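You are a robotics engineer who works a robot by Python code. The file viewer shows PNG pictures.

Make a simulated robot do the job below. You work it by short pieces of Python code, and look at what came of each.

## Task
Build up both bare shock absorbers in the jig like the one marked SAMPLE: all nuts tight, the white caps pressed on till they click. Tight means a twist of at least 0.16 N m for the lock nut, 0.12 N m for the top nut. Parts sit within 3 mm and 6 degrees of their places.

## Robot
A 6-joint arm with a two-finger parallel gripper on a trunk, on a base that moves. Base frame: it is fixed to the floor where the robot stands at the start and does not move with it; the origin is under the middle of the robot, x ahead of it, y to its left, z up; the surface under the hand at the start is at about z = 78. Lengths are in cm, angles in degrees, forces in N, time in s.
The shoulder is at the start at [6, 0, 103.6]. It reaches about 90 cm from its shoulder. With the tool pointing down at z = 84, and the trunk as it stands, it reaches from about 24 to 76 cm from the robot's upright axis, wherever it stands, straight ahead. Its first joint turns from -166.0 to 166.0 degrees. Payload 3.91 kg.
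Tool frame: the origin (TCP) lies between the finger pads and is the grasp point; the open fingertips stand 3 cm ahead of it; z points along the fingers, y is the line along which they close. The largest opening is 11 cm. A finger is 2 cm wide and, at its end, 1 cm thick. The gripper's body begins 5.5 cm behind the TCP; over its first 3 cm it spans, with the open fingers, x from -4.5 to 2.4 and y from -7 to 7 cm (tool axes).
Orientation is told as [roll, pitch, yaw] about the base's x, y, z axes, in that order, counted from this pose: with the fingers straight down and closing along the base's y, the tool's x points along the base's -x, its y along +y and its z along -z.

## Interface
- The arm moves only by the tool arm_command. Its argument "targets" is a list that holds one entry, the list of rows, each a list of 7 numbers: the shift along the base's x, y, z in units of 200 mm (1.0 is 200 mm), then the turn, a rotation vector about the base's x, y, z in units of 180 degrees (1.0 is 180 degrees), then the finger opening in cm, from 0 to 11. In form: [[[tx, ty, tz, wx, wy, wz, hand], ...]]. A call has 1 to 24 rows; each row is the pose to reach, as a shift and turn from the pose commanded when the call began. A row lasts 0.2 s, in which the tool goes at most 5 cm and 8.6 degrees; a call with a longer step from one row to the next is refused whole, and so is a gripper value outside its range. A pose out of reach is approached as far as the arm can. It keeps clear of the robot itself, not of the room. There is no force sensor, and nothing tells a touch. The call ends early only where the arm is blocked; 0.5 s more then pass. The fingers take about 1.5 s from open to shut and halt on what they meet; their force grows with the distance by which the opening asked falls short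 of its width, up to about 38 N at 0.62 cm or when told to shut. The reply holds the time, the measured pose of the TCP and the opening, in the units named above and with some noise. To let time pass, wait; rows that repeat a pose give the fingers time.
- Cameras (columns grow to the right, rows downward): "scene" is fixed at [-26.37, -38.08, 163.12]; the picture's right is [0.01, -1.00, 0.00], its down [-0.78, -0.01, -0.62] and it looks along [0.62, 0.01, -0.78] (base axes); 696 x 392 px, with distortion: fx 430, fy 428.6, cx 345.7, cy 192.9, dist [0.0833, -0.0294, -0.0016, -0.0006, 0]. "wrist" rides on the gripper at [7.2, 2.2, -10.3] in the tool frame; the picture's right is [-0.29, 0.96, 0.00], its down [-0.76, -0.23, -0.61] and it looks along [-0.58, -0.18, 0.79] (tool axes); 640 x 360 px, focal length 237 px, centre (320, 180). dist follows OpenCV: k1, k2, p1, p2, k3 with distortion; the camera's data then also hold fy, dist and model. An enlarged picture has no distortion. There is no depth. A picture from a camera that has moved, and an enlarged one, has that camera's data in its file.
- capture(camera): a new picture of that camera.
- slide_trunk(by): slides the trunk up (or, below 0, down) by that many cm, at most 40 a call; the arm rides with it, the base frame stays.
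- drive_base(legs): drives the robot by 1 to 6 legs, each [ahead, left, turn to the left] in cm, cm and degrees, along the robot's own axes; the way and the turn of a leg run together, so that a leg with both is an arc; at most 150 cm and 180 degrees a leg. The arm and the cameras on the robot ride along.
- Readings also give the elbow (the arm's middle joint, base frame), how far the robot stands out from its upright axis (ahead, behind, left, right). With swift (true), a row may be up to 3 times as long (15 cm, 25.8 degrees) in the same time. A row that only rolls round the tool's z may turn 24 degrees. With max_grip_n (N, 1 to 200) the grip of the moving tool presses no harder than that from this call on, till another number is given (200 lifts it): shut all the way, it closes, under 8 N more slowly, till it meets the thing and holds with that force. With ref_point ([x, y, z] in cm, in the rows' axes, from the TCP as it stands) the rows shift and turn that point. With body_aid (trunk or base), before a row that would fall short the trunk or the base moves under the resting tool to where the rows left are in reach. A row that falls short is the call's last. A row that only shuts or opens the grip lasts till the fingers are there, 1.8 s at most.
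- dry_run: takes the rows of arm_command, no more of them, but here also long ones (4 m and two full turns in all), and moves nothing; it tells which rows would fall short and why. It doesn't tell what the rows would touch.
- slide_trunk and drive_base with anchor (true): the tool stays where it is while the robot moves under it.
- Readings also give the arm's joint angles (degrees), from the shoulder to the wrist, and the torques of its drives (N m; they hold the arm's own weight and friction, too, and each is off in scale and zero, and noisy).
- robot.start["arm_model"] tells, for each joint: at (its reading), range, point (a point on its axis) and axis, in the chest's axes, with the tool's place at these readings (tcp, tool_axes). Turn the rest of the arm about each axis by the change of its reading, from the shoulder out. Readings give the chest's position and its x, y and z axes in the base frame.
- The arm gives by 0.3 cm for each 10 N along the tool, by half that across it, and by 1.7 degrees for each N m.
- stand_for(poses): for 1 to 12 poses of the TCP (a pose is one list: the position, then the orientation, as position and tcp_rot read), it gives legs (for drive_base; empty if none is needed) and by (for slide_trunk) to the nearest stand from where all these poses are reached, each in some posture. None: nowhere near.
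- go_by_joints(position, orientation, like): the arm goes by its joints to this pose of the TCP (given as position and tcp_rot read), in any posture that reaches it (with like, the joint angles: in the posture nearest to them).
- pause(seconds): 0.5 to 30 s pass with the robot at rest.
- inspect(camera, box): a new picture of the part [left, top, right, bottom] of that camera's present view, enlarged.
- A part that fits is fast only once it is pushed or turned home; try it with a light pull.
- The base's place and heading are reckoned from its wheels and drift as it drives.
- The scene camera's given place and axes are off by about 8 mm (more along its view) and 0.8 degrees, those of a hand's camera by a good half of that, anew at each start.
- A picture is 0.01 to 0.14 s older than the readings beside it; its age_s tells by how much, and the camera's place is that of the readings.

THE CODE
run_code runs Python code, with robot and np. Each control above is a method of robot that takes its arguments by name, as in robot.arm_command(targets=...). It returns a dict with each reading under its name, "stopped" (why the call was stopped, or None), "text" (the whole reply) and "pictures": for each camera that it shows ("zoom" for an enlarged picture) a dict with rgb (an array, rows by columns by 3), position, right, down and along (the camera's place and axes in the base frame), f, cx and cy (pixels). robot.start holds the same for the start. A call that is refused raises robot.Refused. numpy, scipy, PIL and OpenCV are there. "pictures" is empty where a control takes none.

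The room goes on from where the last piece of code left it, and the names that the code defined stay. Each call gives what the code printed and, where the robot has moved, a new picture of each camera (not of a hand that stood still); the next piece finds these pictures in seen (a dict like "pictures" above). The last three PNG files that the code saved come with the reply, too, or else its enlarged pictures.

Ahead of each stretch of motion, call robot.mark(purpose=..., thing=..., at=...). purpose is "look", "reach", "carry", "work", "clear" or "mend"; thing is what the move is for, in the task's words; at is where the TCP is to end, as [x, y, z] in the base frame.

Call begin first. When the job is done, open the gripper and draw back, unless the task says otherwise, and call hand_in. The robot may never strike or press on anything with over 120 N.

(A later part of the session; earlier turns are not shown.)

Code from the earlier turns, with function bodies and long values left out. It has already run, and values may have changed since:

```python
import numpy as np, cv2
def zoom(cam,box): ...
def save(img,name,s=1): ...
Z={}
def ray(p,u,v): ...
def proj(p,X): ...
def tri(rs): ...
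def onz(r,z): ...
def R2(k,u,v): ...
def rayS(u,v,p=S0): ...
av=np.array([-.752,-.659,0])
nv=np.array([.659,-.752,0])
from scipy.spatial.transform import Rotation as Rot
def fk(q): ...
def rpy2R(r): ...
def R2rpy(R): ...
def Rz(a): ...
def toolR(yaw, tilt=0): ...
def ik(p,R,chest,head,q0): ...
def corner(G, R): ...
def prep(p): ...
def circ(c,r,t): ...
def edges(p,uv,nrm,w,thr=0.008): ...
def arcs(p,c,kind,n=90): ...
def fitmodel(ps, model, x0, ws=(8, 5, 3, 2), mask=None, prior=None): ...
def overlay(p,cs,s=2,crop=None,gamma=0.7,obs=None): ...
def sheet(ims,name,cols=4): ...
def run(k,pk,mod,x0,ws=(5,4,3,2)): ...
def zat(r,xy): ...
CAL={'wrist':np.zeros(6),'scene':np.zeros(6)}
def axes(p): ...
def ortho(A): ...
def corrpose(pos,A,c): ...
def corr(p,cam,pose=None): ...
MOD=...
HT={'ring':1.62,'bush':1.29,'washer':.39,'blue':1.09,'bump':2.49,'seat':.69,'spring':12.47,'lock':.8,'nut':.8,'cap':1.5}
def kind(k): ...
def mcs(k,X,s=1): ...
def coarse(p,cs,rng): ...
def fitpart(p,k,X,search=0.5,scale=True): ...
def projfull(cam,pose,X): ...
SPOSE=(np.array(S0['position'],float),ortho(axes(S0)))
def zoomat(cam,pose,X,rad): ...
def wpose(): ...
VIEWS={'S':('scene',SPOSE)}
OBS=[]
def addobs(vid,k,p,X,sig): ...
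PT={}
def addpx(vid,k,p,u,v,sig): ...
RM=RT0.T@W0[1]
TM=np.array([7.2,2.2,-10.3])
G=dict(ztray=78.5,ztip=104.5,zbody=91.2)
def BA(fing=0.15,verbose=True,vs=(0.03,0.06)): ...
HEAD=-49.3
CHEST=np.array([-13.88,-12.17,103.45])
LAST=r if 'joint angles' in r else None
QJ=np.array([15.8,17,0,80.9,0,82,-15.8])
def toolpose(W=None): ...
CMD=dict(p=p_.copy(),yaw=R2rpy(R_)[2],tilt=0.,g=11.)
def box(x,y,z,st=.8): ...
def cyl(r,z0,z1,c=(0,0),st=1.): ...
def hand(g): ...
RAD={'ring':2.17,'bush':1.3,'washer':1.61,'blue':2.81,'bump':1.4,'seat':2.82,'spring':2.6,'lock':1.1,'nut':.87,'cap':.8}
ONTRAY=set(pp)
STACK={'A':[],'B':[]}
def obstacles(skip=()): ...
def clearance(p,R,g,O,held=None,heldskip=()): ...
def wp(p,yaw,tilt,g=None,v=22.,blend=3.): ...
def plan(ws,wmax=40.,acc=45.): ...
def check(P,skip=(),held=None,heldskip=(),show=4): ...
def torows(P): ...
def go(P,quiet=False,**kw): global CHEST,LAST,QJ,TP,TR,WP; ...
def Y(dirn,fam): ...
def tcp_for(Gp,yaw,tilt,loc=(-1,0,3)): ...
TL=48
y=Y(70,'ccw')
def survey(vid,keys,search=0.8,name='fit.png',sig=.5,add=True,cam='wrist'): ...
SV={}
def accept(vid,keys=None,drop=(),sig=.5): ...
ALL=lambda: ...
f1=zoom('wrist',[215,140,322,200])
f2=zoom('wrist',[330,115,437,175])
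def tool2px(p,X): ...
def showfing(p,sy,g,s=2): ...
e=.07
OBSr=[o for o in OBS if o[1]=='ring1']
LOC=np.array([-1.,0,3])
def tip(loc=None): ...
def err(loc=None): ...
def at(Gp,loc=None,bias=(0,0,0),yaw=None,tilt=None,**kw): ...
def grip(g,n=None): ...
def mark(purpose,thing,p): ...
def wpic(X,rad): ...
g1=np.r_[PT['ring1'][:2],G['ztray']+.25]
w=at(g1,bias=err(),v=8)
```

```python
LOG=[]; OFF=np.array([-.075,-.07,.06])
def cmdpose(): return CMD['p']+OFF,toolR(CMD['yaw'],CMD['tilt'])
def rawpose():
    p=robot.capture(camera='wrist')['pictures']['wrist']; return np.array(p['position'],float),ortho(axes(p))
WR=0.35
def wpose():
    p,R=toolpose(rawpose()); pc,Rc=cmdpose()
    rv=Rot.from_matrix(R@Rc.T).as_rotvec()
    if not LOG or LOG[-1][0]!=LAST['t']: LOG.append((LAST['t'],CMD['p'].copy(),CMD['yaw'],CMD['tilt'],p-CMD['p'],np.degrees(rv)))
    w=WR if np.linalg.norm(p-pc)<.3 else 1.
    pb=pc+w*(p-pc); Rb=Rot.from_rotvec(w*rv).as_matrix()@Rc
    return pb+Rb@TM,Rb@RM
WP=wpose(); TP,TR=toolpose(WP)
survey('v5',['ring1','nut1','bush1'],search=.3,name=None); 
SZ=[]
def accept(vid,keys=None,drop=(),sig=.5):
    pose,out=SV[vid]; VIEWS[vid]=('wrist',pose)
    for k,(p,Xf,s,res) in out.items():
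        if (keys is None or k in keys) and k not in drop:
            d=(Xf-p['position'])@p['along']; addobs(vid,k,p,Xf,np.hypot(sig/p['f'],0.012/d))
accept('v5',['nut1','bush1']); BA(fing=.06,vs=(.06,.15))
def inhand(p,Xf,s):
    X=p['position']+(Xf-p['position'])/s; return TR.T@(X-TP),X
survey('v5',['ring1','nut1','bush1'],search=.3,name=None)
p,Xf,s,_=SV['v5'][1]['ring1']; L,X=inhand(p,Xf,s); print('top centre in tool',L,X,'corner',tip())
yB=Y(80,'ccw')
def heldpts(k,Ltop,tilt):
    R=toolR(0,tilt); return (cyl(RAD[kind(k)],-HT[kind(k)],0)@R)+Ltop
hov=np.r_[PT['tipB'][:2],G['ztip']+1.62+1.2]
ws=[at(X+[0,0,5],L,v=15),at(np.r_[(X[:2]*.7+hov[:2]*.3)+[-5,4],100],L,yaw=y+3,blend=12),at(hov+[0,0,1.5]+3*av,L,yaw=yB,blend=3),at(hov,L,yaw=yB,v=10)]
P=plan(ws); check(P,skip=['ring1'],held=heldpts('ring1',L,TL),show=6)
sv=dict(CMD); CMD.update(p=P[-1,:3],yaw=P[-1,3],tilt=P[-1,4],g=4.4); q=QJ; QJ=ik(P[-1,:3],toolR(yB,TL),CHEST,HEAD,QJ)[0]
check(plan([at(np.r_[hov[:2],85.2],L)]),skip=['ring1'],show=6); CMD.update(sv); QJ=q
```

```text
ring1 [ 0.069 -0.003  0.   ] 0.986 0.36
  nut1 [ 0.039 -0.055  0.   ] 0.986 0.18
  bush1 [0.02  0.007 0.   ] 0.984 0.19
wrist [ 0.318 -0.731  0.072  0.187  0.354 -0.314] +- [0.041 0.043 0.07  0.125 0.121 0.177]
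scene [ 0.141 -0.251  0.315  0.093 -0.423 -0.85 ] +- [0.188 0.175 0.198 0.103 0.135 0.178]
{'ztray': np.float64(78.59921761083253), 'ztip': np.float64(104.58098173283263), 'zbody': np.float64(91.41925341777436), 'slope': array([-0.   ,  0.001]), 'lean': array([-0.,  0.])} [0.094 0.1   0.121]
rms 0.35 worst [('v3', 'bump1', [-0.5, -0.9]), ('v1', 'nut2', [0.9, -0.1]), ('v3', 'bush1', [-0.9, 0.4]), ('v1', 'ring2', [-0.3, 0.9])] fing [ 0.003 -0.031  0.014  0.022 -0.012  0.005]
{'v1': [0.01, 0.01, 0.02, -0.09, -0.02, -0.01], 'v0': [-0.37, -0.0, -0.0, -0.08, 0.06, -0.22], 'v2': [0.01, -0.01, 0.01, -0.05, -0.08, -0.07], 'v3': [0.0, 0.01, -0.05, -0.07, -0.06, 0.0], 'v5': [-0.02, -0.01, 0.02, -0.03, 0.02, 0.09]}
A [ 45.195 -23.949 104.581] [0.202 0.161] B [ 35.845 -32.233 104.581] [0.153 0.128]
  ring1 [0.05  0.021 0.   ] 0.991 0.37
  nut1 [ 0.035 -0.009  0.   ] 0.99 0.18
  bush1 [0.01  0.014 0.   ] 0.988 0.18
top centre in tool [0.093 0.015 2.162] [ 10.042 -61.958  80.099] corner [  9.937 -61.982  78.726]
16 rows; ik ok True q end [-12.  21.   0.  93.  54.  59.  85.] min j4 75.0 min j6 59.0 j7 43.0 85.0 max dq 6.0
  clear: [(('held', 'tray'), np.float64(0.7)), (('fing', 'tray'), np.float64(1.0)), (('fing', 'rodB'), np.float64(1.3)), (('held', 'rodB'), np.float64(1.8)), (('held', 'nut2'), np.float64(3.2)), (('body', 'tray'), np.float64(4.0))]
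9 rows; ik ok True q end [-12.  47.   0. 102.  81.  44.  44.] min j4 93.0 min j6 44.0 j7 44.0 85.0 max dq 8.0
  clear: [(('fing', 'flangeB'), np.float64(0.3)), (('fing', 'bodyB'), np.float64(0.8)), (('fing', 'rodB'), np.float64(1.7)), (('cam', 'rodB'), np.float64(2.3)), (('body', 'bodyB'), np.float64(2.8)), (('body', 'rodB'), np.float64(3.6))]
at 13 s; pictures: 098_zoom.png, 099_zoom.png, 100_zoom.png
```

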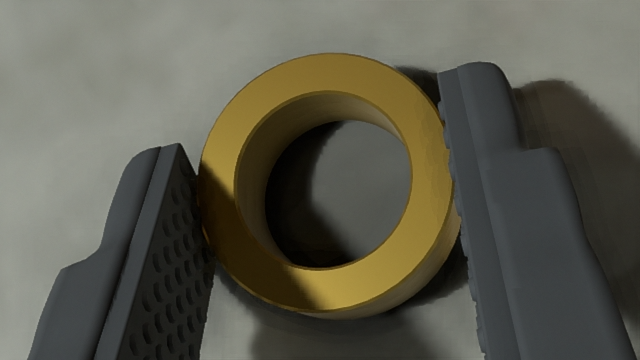

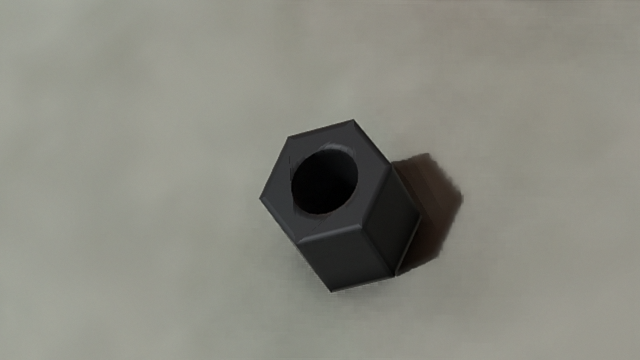

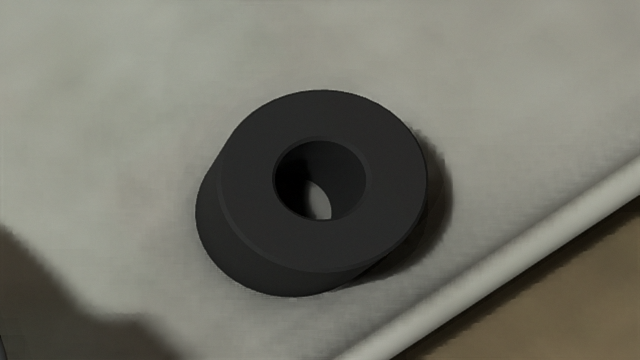

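```python
mark('carry','gold ring',at(np.r_[hov[:2],85.2],L,yaw=yB)['p'])
go(P); ONTRAY.discard('ring1')
p=wpic(tip(L),3.2); save(overlay(p,mcs('ring1',tip(L))+mcs('tipB',PT['tipB'])+mcs('bodyB',PT['bodyB']),2),'h.png')
p2=wpic(PT['tipA'],1.5)
if p2 is not None: save(overlay(p2,mcs('tipA',PT['tipA']),2),'h2.png')
```

```text
t 17.4 tcp [ 34.329 -33.125 108.819] err [-0.074 -0.053  0.04 ] rot err [ 0.05  0.03 -0.03] open 4.26 q [-11.6, 20.6, 0.0, 93.0, 53.9, 58.7, 85.3] tq [-0.28, -12.42, 0.39, -6.15, 0.78, 0.2, -0.03] chest z 103.47
at 17 s; pictures: scene, wrist, h.png, h2.png
```

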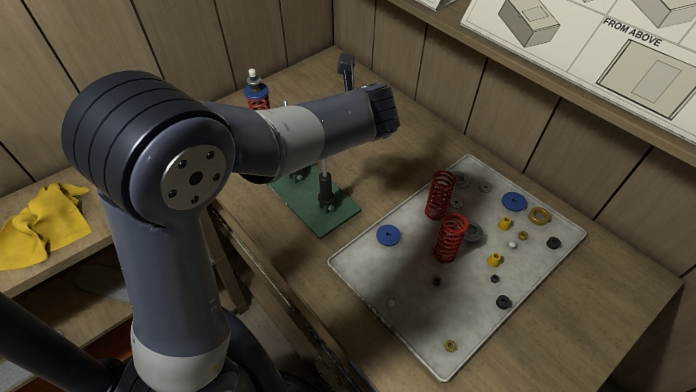

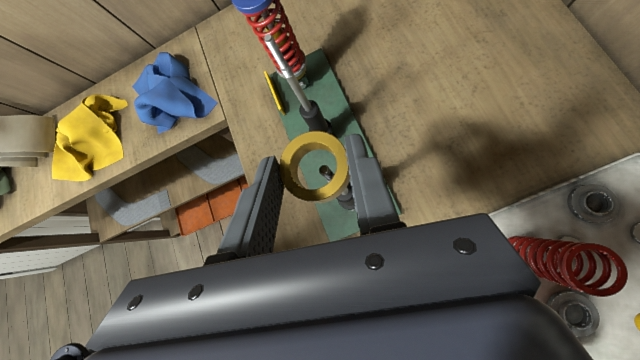

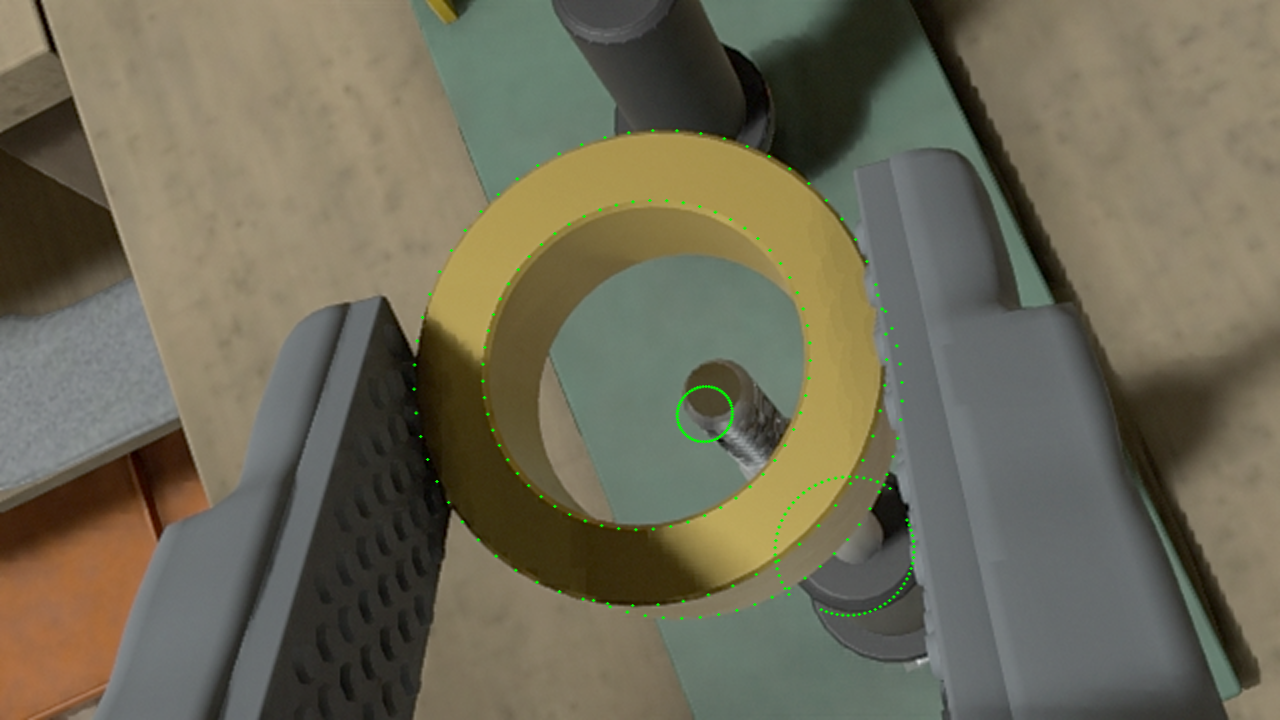

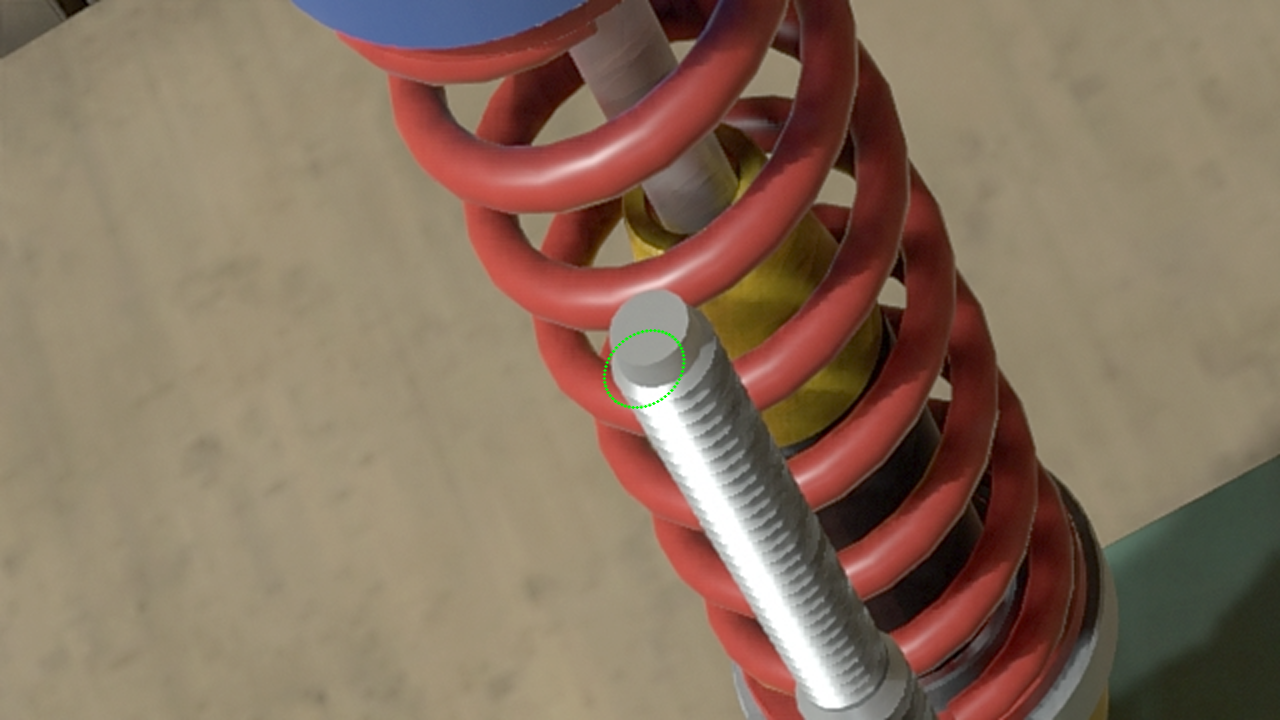

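```python
MOD['tip']=[(0,.28,'full')]
survey('v6',['tipB','tipA','seat1','seat2'],search=.45,name='fit.png')
pB=wpic(PT['tipB'],.5); save(overlay(pB,mcs('tipB',SV['v6'][1]['tipB'][1]),2),'h.png')
pA=wpic(PT['bodyA'],2); save(overlay(pA,mcs('bodyA',PT['bodyA']),2),'h2.png')
```

```text
tipB [ 0.277 -0.002  0.   ] 1.06 0.18
  tipA [-0.088 -0.546  0.   ] 0.917 0.51
  seat1 [ 0.269 -0.14   0.   ] 0.994 0.37
  seat2 [ 0.393 -0.14   0.   ] 0.989 0.72
at 17 s; pictures: fit.png, h.png, h2.png
```

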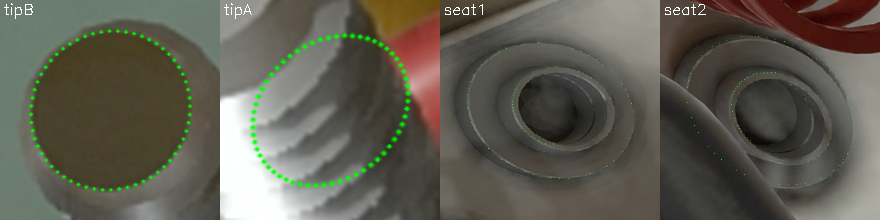

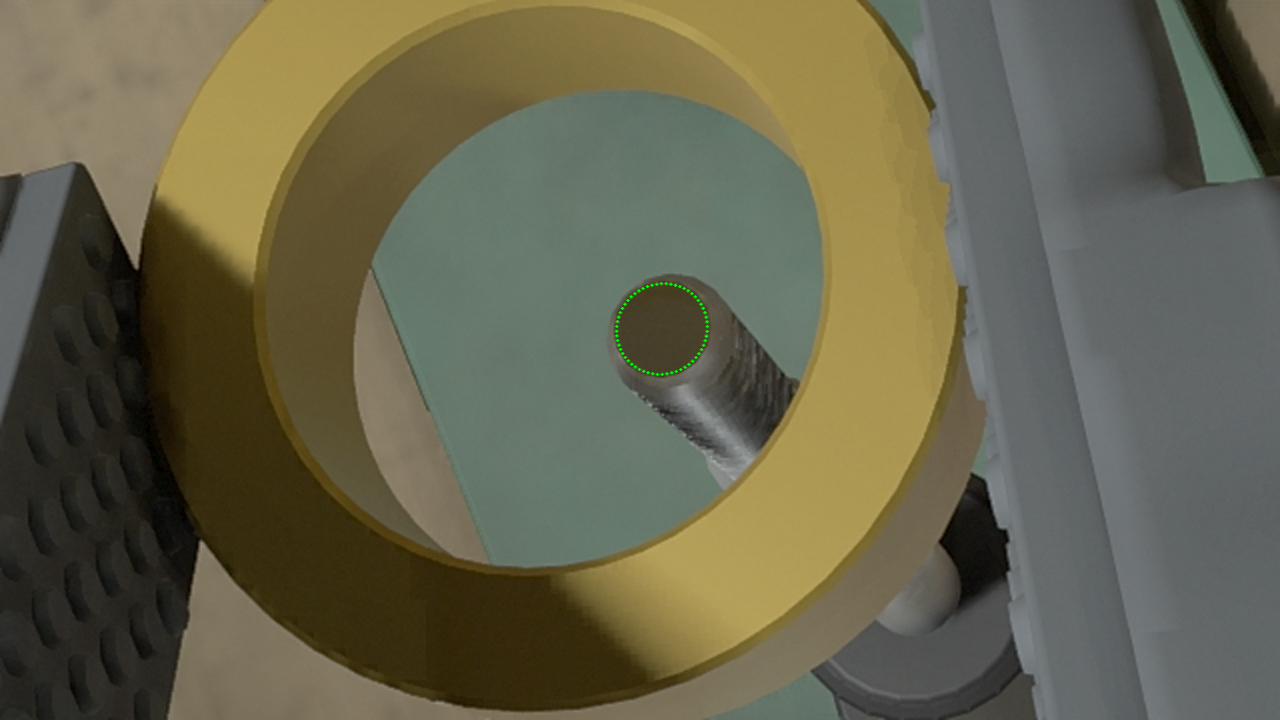

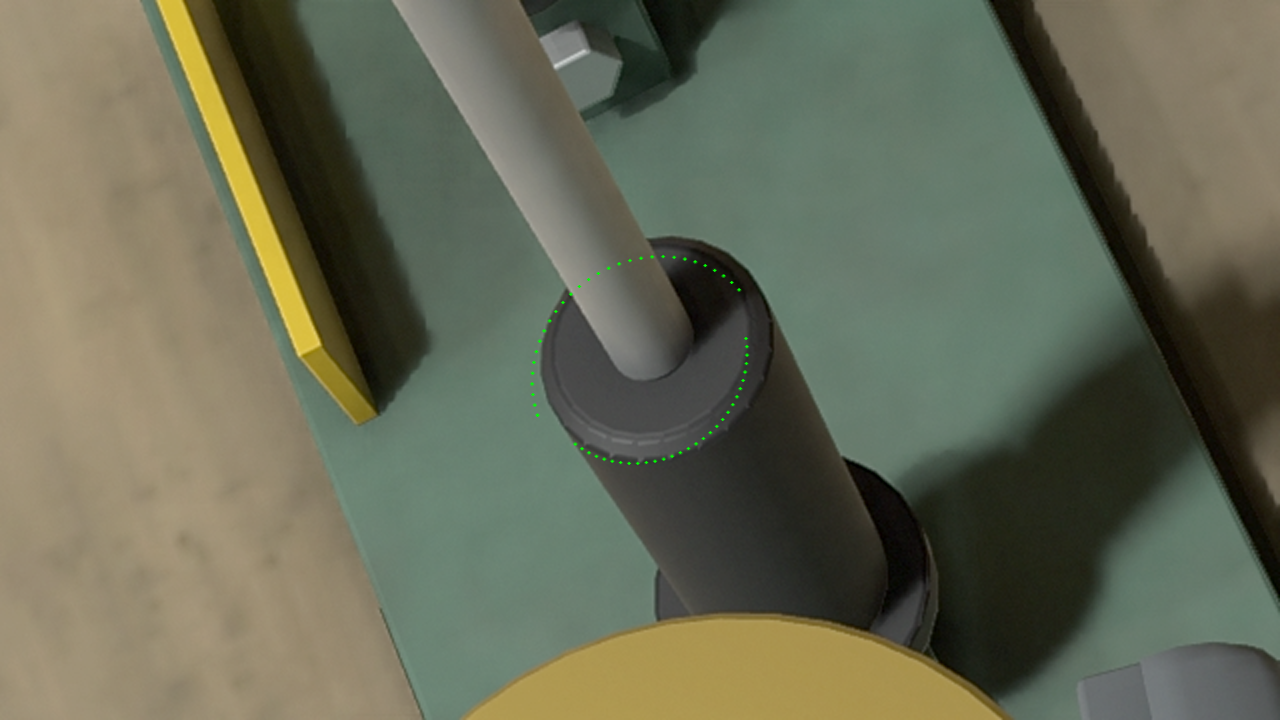

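```python
MOD['tip']=[(0,.30,'full')]; MOD['body']=[(0,1.2,(-110,110)),(0,.5,'near')]
def manual(vid,k,p,u,v):
    X=onz(ray(p,u/2,v/2),PT[k][2]); Xf,s,res=fitpart(p,k,X,search=0); SV[vid][1][k]=(p,Xf,s,res); print(k,Xf-PT[k],round(s,3),round(res,2)); return overlay(p,mcs(k,Xf,s),3,260)
ims=[manual('v6','tipA',p2,649,328),manual('v6','bodyA',pA,651,338)]
accept('v6',['tipA','tipB','seat1']); accept('v6',['bodyA'],sig=1.5); BA(fing=.06,vs=(.05,.12))
WP=wpose(); TP,TR=toolpose(WP)
tgt=np.r_[PT['tipB'][:2],G['zbody']+1.62+.9]
go(plan([at(np.r_[tgt[:2],104],L,bias=OFF,v=12),at(tgt,L,bias=OFF,v=14)]))
p=wpic(tip(L),2.6); save(overlay(p,mcs('ring1',tip(L))+mcs('bodyB',PT['bodyB']),2),'h.png'); sheet(ims,'fit.png',2)
```

```text
tipA [0.317 0.089 0.   ] 1.004 0.2
bodyA [0.273 0.005 0.   ] 0.963 0.49
wrist [ 0.342 -0.7    0.056  0.241  0.284 -0.165] +- [0.033 0.034 0.063 0.09  0.081 0.105]
scene [ 0.109 -0.402  0.126  0.071 -0.392 -0.673] +- [0.146 0.15  0.123 0.089 0.101 0.086]
{'ztray': np.float64(78.55471166146435), 'ztip': np.float64(104.62639758700014), 'zbody': np.float64(91.40659198015754), 'slope': array([-0.   ,  0.001]), 'lean': array([-0.,  0.])} [0.079 0.084 0.105]
rms 0.38 worst [('S', 'tipB', [0.4, -1.2]), ('v3', 'bush1', [-0.9, 0.4]), ('v3', 'bump1', [-0.6, -0.9]), ('v3', 'nut1', [0.9, -0.1])] fing [-0.001 -0.035  0.013  0.014 -0.029 -0.016]
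{'v1': [0.0, 0.01, 0.06, -0.09, -0.03, -0.01], 'v0': [-0.08, -0.02, 0.01, -0.11, 0.05, -0.29], 'v2': [0.02, -0.01, 0.02, -0.04, -0.1, -0.07], 'v3': [0.02, 0.0, -0.05, -0.07, -0.04, -0.0], 'v5': [-0.01, -0.01, 0.0, -0.04, 0.03, 0.07], 'v6': [-0.03, -0.0, -0.04, -0.0, 0.05, -0.03]}
A [ 45.432 -23.967 104.626] [0.089 0.084] B [ 36.053 -32.27  104.626] [0.062 0.06 ]
t 19.1 tcp [ 34.661 -33.078  95.261] err [-0.024 -0.039  0.017] rot err [ 0.03  0.02 -0.03] open 4.26 q [-12.1, 35.0, 0.0, 100.6, 68.7, 47.6, 61.4] tq [-0.77, -15.14, 0.41, -4.4, 0.58, 0.4, 0.02] chest z 103.47
at 19 s; pictures: scene, wrist, h.png, fit.png
```

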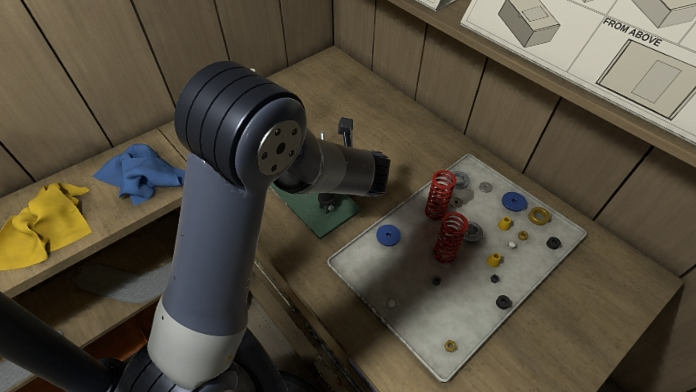

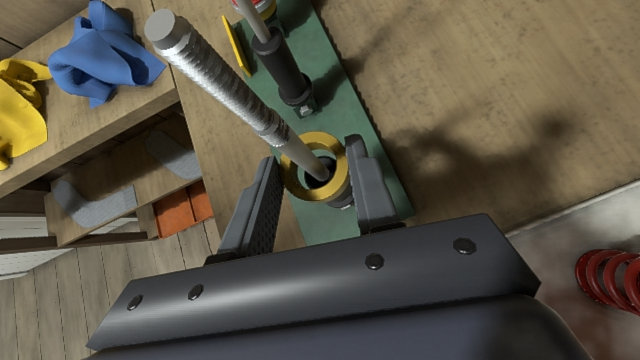

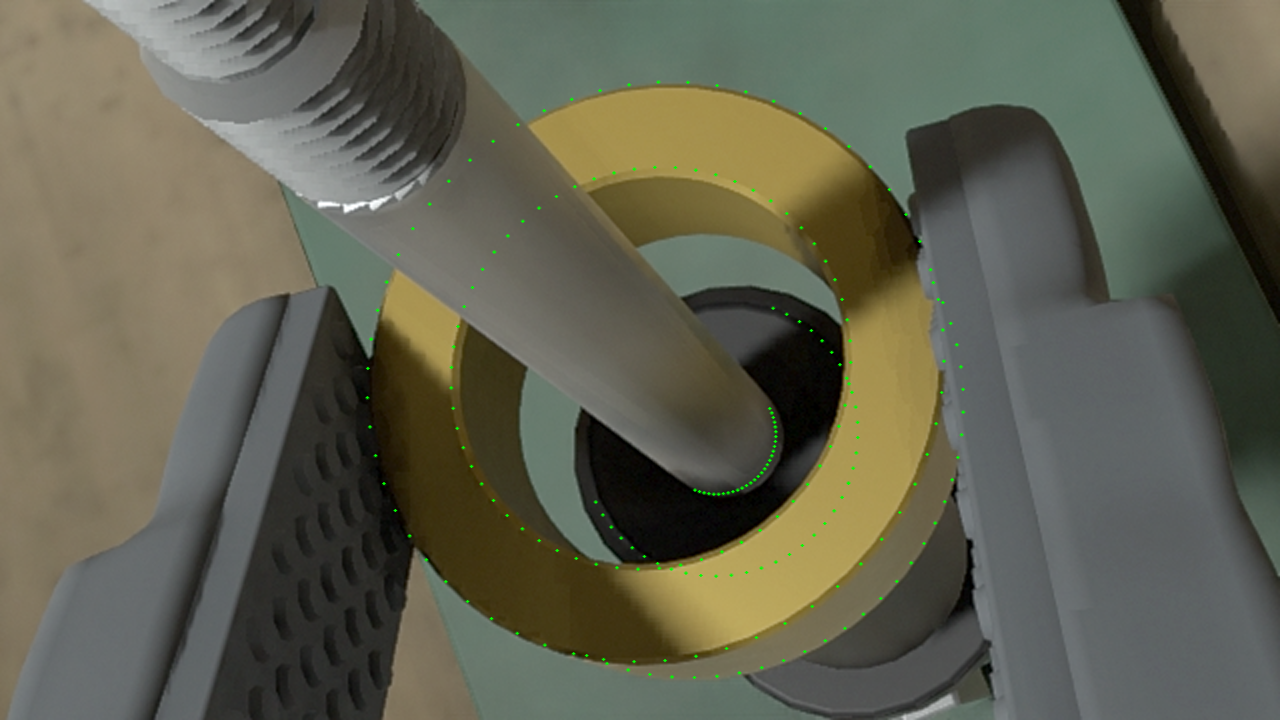

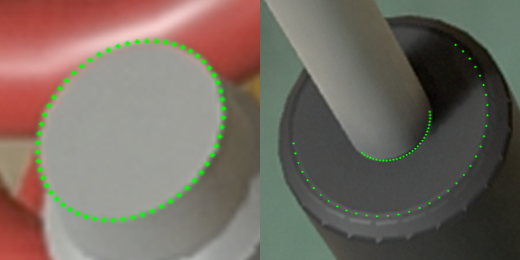

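```python
survey('v7',['tipB'],search=.25,name=None)
MOD['body']=[(0,.5,'near'),(-.2,1.4,(95,150)),(-.2,1.4,(-150,-95))]
Xb,sb,rb=fitpart(p,'bodyB',PT['bodyB'],search=0,scale=False); print('body',Xb-PT['bodyB'],rb)
SV['v7'][1]['bodyB']=(p,Xb,sb,rb)
Xr,sr,rr=fitpart(p,'ring1',tip(L),search=0); print('ring',Xr-tip(L),sr,rr,'ring-body',Xr-Xb, inhand(p,Xr,sr))
save(overlay(p,mcs('ring1',Xr,sr)+mcs('bodyB',Xb),2),'h.png')
pt_=SV['v7'][1]['tipB']; save(overlay(pt_[0],mcs('tipB',pt_[1],pt_[2]),2),'h2.png')
accept('v7'); BA(fing=.06,vs=(.05,.12))
```

```text
tipB [0.02  0.029 0.   ] 1.012 0.23
body [-0.006 -0.074  0.   ] 0.18181637337596385
ring [-0.033 -0.01   0.   ] 0.9938607333886662 0.5119229047128202 ring-body [0.022 0.097 2.477] (array([ 0.024, -0.009,  2.211]), array([ 36.083, -32.223,  93.799]))
wrist [ 0.349 -0.695  0.063  0.254  0.255 -0.123] +- [0.032 0.031 0.062 0.08  0.075 0.095]
scene [ 0.1   -0.438  0.163  0.056 -0.368 -0.627] +- [0.142 0.146 0.112 0.087 0.097 0.072]
{'ztray': np.float64(78.56607779414442), 'ztip': np.float64(104.65977781682571), 'zbody': np.float64(91.44240153008685), 'slope': array([-0.   ,  0.001]), 'lean': array([-0.,  0.])} [0.078 0.072 0.094]
rms 0.39 worst [('S', 'tipB', [0.3, -1.4]), ('v3', 'bump1', [-0.5, -1.0]), ('v3', 'bush1', [-1.0, 0.4]), ('v3', 'nut1', [0.9, -0.1])] fing [-0.002 -0.035  0.014  0.015 -0.03  -0.021]
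{'v0': [-0.08, -0.12, 0.02, -0.09, 0.03, -0.28], 'v2': [0.02, -0.0, 0.02, -0.05, -0.11, -0.07], 'v3': [0.01, 0.0, -0.05, -0.08, -0.05, -0.01], 'v5': [-0.01, -0.01, 0.01, -0.04, 0.02, 0.08], 'v6': [-0.03, -0.02, -0.03, -0.04, 0.05, -0.02], 'v7': [0.01, 0.02, -0.02, 0.07, 0.01, 0.0]}
A [ 45.408 -24.023 104.66 ] [0.071 0.072] B [ 36.041 -32.308 104.66 ] [0.048 0.051]
at 19 s; pictures: h.png, h2.png
```

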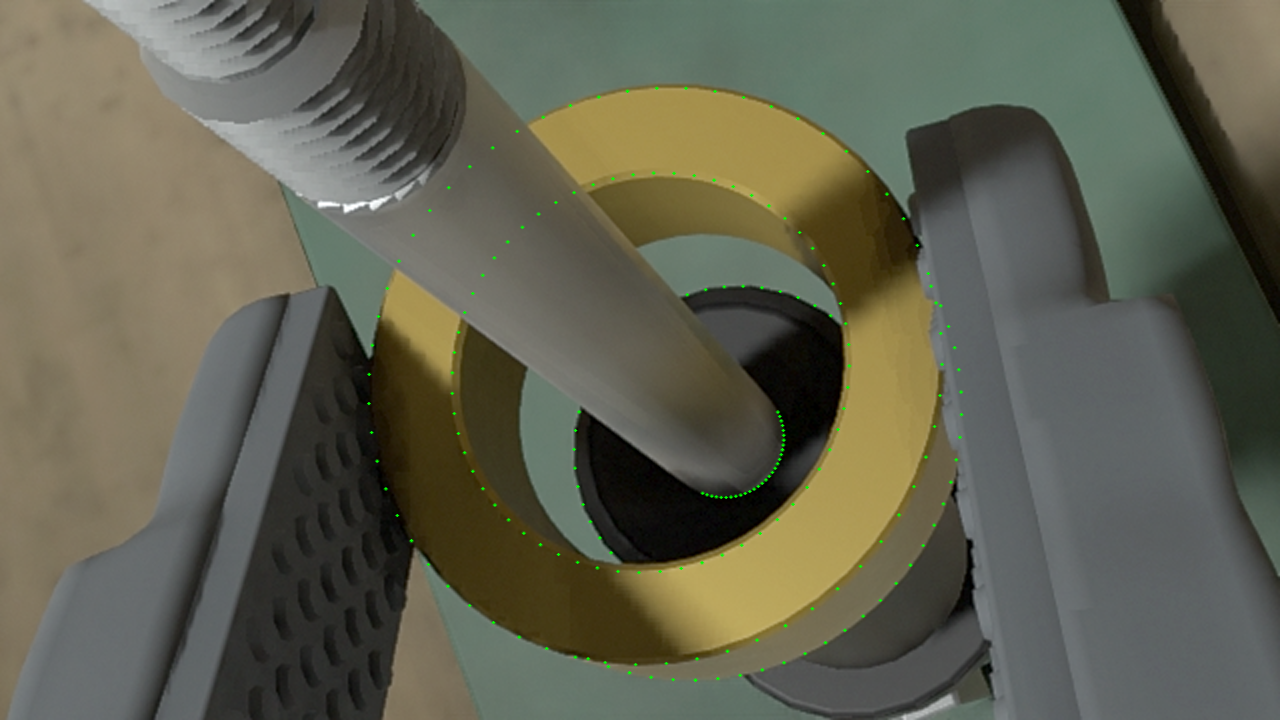

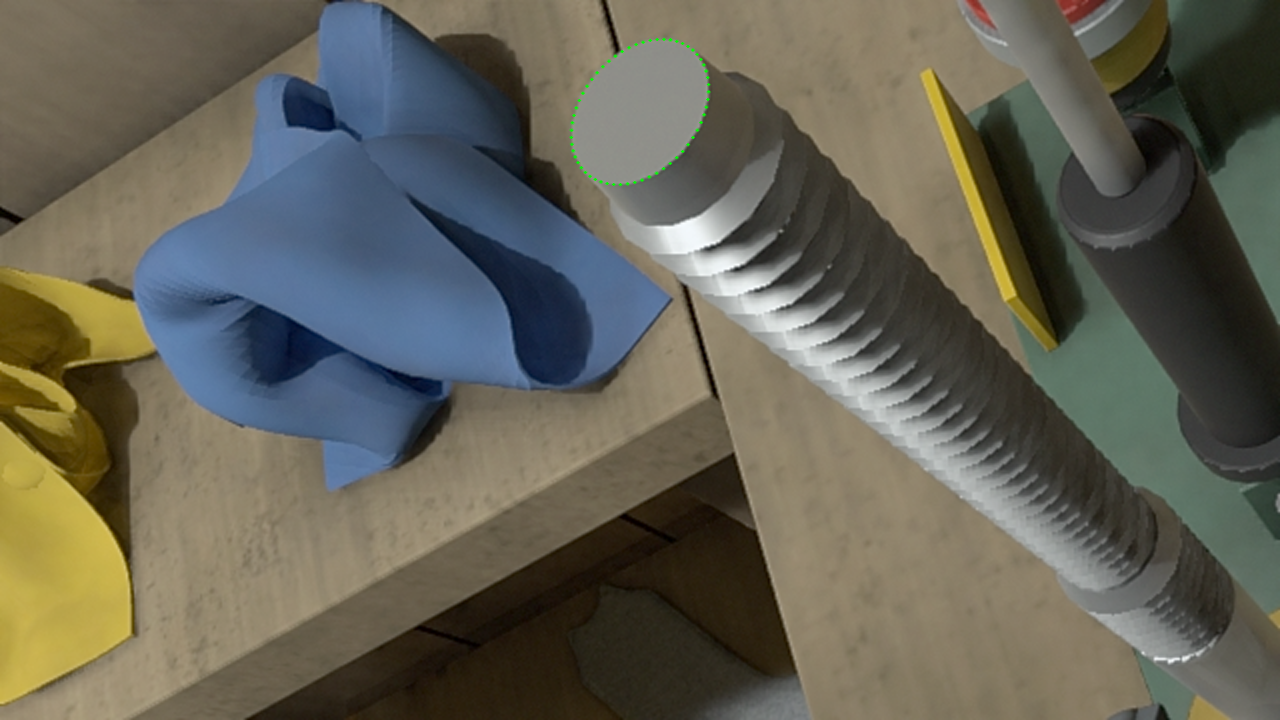

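```python
def rel(d,**kw): return wp(CMD['p']+np.array(d,float),kw.pop('yaw',CMD['yaw']),kw.pop('tilt',CMD['tilt']),**kw)
L=inhand(p,Xr,sr)[0]
dz=G['zbody']-7.7+1.62+.08-93.82
go(plan([rel([-.03,-.1,-.5],v=3,blend=.3),rel([-.03,-.1,-1.6],v=3,blend=.3),rel([-.03,-.1,dz],v=7)]))
p=wpic(tip(L),3.2); Xr,sr,rr=fitpart(p,'ring1',tip(L),search=0); print(Xr-tip(L),sr,inhand(p,Xr,sr))
save(overlay(p,mcs('ring1',tip(L)),2),'h.png')
```

```text
t 21.2 tcp [ 34.564 -33.186  86.972] err [-0.091 -0.047  0.106] rot err [ 0.04 -0.03 -0.01] open 4.3 q [-11.8, 46.7, 0.0, 101.0, 80.0, 44.6, 45.0] tq [-0.3, -13.79, 0.39, -2.47, 0.1, -0.09, -0.05] chest z 103.48
[0.016 0.001 0.   ] 1.0055511036306186 (array([0.075, 0.013, 2.155]), array([ 35.992, -32.353,  85.587]))
at 21 s; pictures: scene, wrist, h.png
```

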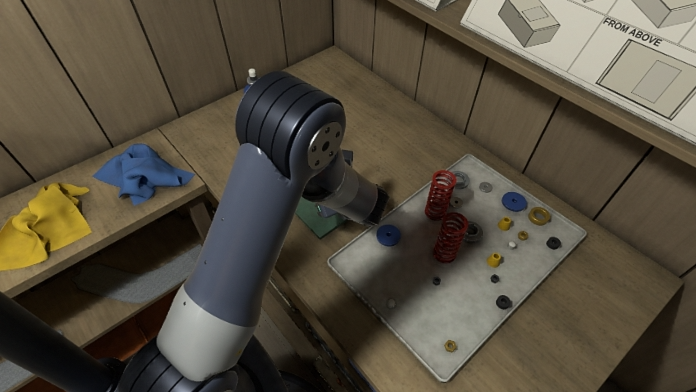

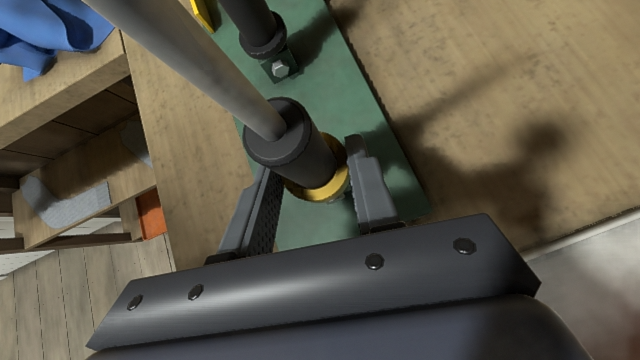

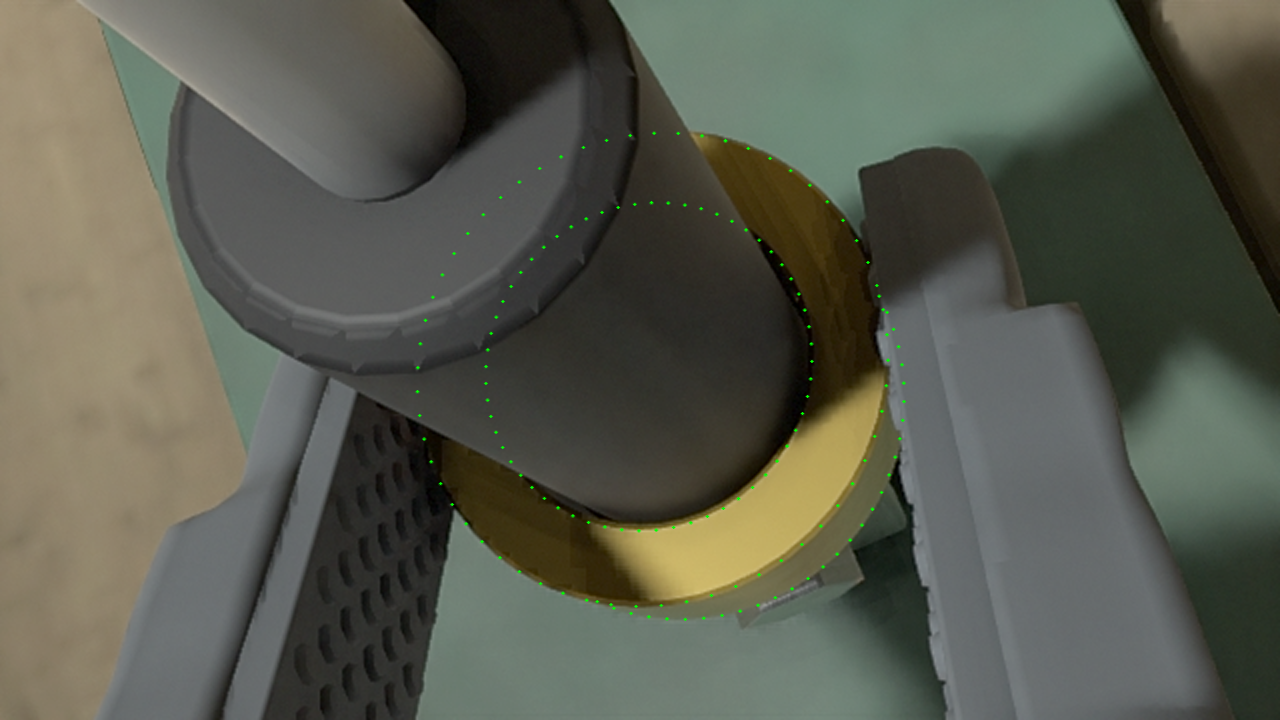

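```python
def back(d,up=0,**kw):
    R=toolR(CMD['yaw'],CMD['tilt']); h=-R[:,2].copy(); h[2]=0; h/=np.linalg.norm(h); return rel(h*d+[0,0,up],**kw)
mark('clear','gold ring',back(5,4)['p'])
grip(6.0)
p=wpic(tip(L),3.2); Xr,sr,rr=fitpart(p,'ring1',tip(L),search=0); print('after release',Xr-tip(L),sr,inhand(p,Xr,sr)[1])
STACK['B']=[(2.2,85.35)]
ys=Y(82,'ccw'); g1=np.r_[PT['seat2'][:2],G['ztray']+.15]
ws=[back(5,4.5,g=7.2,blend=4),at(np.r_[PT['spring2'][:2]-3*nv+3*av,97],yaw=ys,blend=10),at(g1+[0,0,12],yaw=ys,blend=5),at(g1+[0,0,3.5],yaw=ys,bias=OFF,v=15)]
P=plan(ws); ok,b=check(P,skip=['seat2'],show=8)
```

```text
t 22.1 tcp [ 34.581 -33.206  86.944] err [-0.074 -0.068  0.078] rot err [ 0.06 -0.    0.02] open 5.99 q [-11.8, 46.9, 0.0, 101.0, 80.1, 44.6, 44.8] tq [-0.7, -16.65, 0.4, -3.1, 0.34, 0.59, 0.02] chest z 103.46
after release [0.056 0.067 0.   ] 1.0164893643573563 [ 36.026 -32.354  85.706]
Traceback (most recent call last):
  File "code32", line 9, in <module>
    ws=[back(5,4.5,g=7.2,blend=4),at(np.r_[PT['spring2'][:2]-3*nv+3*av,97],yaw=ys,blend=10),at(g1+[0,0,12],yaw=ys,blend=5),at(g1+[0,0,3.5],yaw=ys,bias=OFF,v=15)]
                                           ~~~~~~~~~~~~~~~~~^~~~~
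ValueError: operands could not be broadcast together with shapes (2,) (3,)
at 22 s; pictures: scene, wrist, 126_zoom.png
```

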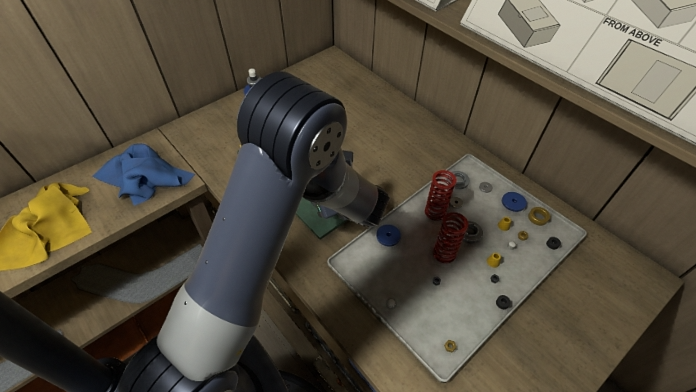

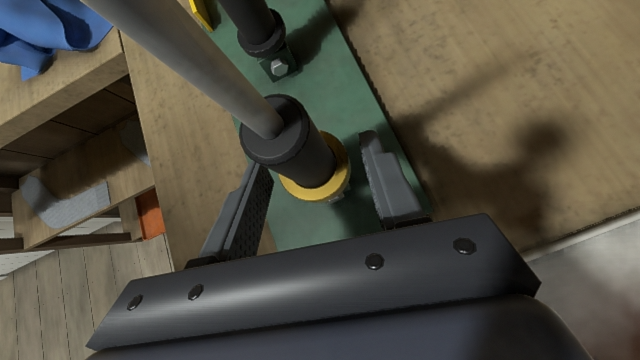

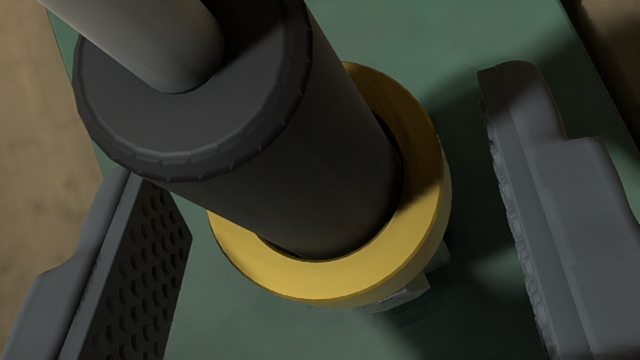

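```python
def xyz(xy,z): return np.array([xy[0],xy[1],z],float)
STACK['B']=[(2.2,85.7)]
ws=[back(5,4.5,g=7.2,blend=4),at(xyz(PT['spring2']-5*nv,97),yaw=ys,blend=10),at(g1+[0,0,15],yaw=ys,blend=5),at(g1+[0,0,3.5],yaw=ys,bias=OFF,v=15)]
P=plan(ws); ok,b=check(P,skip=['seat2'],show=8)
```

```text
16 rows; ik ok True q end [16. 76.  0. 38. 48. 80. 67.] min j4 38.0 min j6 45.0 j7 45.0 72.0 max dq 11.0
  clear: [(('body', 'spring2'), np.float64(0.5)), (('fing', 'spring2'), np.float64(0.8)), (('fing', 'stackB'), np.float64(0.9)), (('fing', 'flangeB'), np.float64(1.5)), (('fing', 'bodyB'), np.float64(1.7)), (('cam', 'shelf'), np.float64(2.4)), (('body', 'shelf'), np.float64(2.5)), (('fing', 'rodB'), np.float64(2.6))]
at 22 s; pictures: none, as the robot has not moved
```

```python
pos,A=corrpose(TM,RM,CAL['wrist'])
for uv in [(133,279),(489,213)]:
    d=A@np.array([(uv[0]-320)/237.1,(uv[1]-180)/237.1,1]); print(pos+d*(-5.5-pos[2])/d[2])
ys=Y(89,'ccw')
ws=[back(5,4.5,g=7.2,blend=4),at(xyz(PT['spring2']-5*nv,97),yaw=ys,blend=10),at(g1+[0,0,15.5],yaw=ys,blend=5),at(g1+[0,0,3.5],yaw=ys,bias=OFF,v=15)]
P=plan(ws); ok,b=check(P,skip=['seat2'],show=6)
if ok and min(b.values())>.6:
    mark('reach','grey spring seat',tcp_for(g1,ys,TL)); go(P)
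    survey('v8',['seat2','washer2','seat1','bump2','blue2','washer1'],search=.4);
```

```text
[ 2.269 -5.414 -5.5  ]
[ 2.18   5.602 -5.5  ]
17 rows; ik ok True q end [16. 80.  0. 29. 46. 88. 66.] min j4 29.0 min j6 45.0 j7 45.0 71.0 max dq 12.0
  clear: [(('fing', 'stackB'), np.float64(0.9)), (('fing', 'spring2'), np.float64(0.9)), (('body', 'spring2'), np.float64(1.5)), (('fing', 'flangeB'), np.float64(1.5)), (('fing', 'bodyB'), np.float64(1.7)), (('wrist', 'shelf'), np.float64(1.7))]
t 26.2 tcp [ 29.302 -67.058  84.933] err [-0.041 -0.105  0.026] rot err [ 0.01 -0.03 -0.04] open 7.22 q [15.8, 80.5, 0.0, 28.6, 46.1, 87.6, 66.0] tq [-0.53, -24.81, 0.44, -5.83, 0.81, 0.41, 0.0] chest z 103.6
  seat2 [-0.154  0.046  0.   ] 0.991 0.53
  washer2 [-0.176  0.081  0.   ] 0.99 0.22
  seat1 [-0.228  0.057  0.   ] 0.985 0.32
  bump2 [-0.142  0.123  0.   ] 0.992 0.35
  blue2 [-0.208  0.167  0.   ] 0.997 0.15
  washer1 [-0.204  0.12   0.   ] 0.993 0.22
at 26 s; pictures: scene, wrist, fit.png
```

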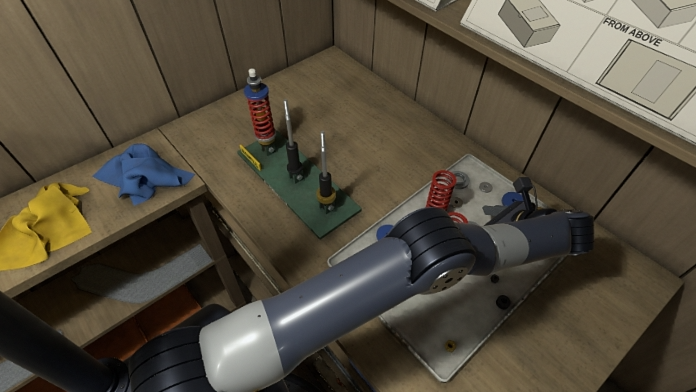

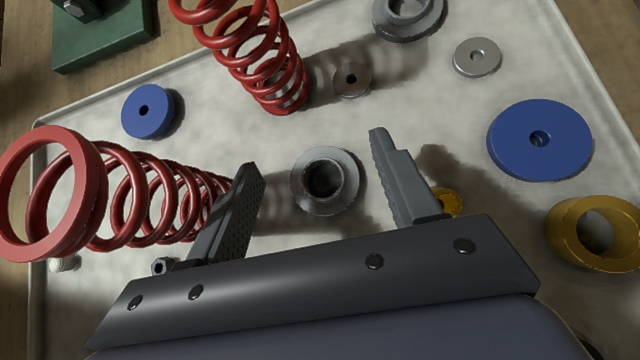

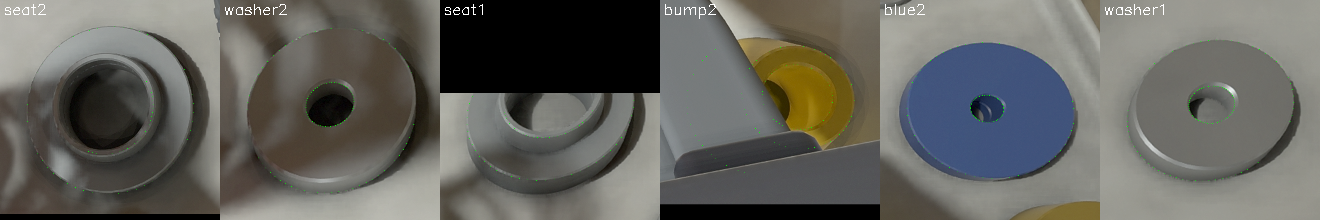

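```python
accept('v8',['seat2','washer2','blue2','washer1']); BA(fing=.06,vs=(.06,.12))
p=wpic(PT['seat2'],3.2)
mod=lambda x:[((x[0],x[1],PT['seat2'][2]),x[2],'full'),((x[0],x[1],x[3]),x[4],'full'),((x[0],x[1],x[3]),x[5],'far')]
x,res,_=fitmodel(p,mod,[*PT['seat2'][:2],2.8,PT['seat2'][2]+.45,1.56,1.76],ws=(4,3,2)); print(x,x[:2]-PT['seat2'][:2],res); save(overlay(p,mod(x),2),'h.png')
def spic(X,rad=5): return zoomat('scene',SPOSE,X,rad)
ps=spic(xyz(PT['tipB'],85.5)); 
mod=lambda x:[((*PT['tipB'][:2]+x[1]*av[:2]*0+x[1]*np.array([0,1]),x[0]),2.18,(-120,120)),((*PT['tipB'][:2]+x[1]*np.array([0,1]),x[0]-1.62),2.18,'near')]
x2,res,_=fitmodel(ps,mod,[85.5,0],ws=(5,3,2)); print('ring top on B',x2,res); save(overlay(ps,mod(x2),2),'h2.png')
```

```text
wrist [ 0.343 -0.694  0.072  0.269  0.263 -0.113] +- [0.031 0.031 0.064 0.078 0.074 0.093]
scene [ 0.176 -0.451  0.177  0.033 -0.422 -0.607] +- [0.135 0.146 0.119 0.086 0.09  0.075]
{'ztray': np.float64(78.55651075863616), 'ztip': np.float64(104.64307190443755), 'zbody': np.float64(91.4270642491961), 'slope': array([-0.   ,  0.001]), 'lean': array([-0.,  0.])} [0.076 0.076 0.097]
rms 0.42 worst [('S', 'tipB', [0.1, -1.3]), ('v1', 'blue2', [0.1, -1.3]), ('v3', 'bump1', [-0.6, -1.1]), ('v1', 'ring2', [-0.5, 1.0])] fing [-0.001 -0.032  0.016  0.019 -0.025 -0.02 ]
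{'v2': [0.01, -0.0, 0.01, -0.01, -0.07, -0.05], 'v3': [-0.0, 0.02, -0.06, -0.06, -0.03, 0.01], 'v5': [-0.03, 0.01, -0.0, -0.02, 0.04, 0.09], 'v6': [-0.05, -0.03, -0.05, 0.0, 0.07, -0.04], 'v7': [-0.01, 0.03, -0.03, 0.06, 0.03, 0.01], 'v8': [0.08, -0.02, 0.06, -0.09, -0.07, -0.07]}
A [ 45.395 -24.022 104.643] [0.076 0.073] B [ 36.025 -32.305 104.643] [0.052 0.053]
[ 30.357 -65.976   2.802  79.593   1.596   1.802] [-0.073  0.024] 0.6057807651932426
ring top on B [85.596 -0.011] 0.3751370150836123
at 26 s; pictures: h.png, h2.png
```

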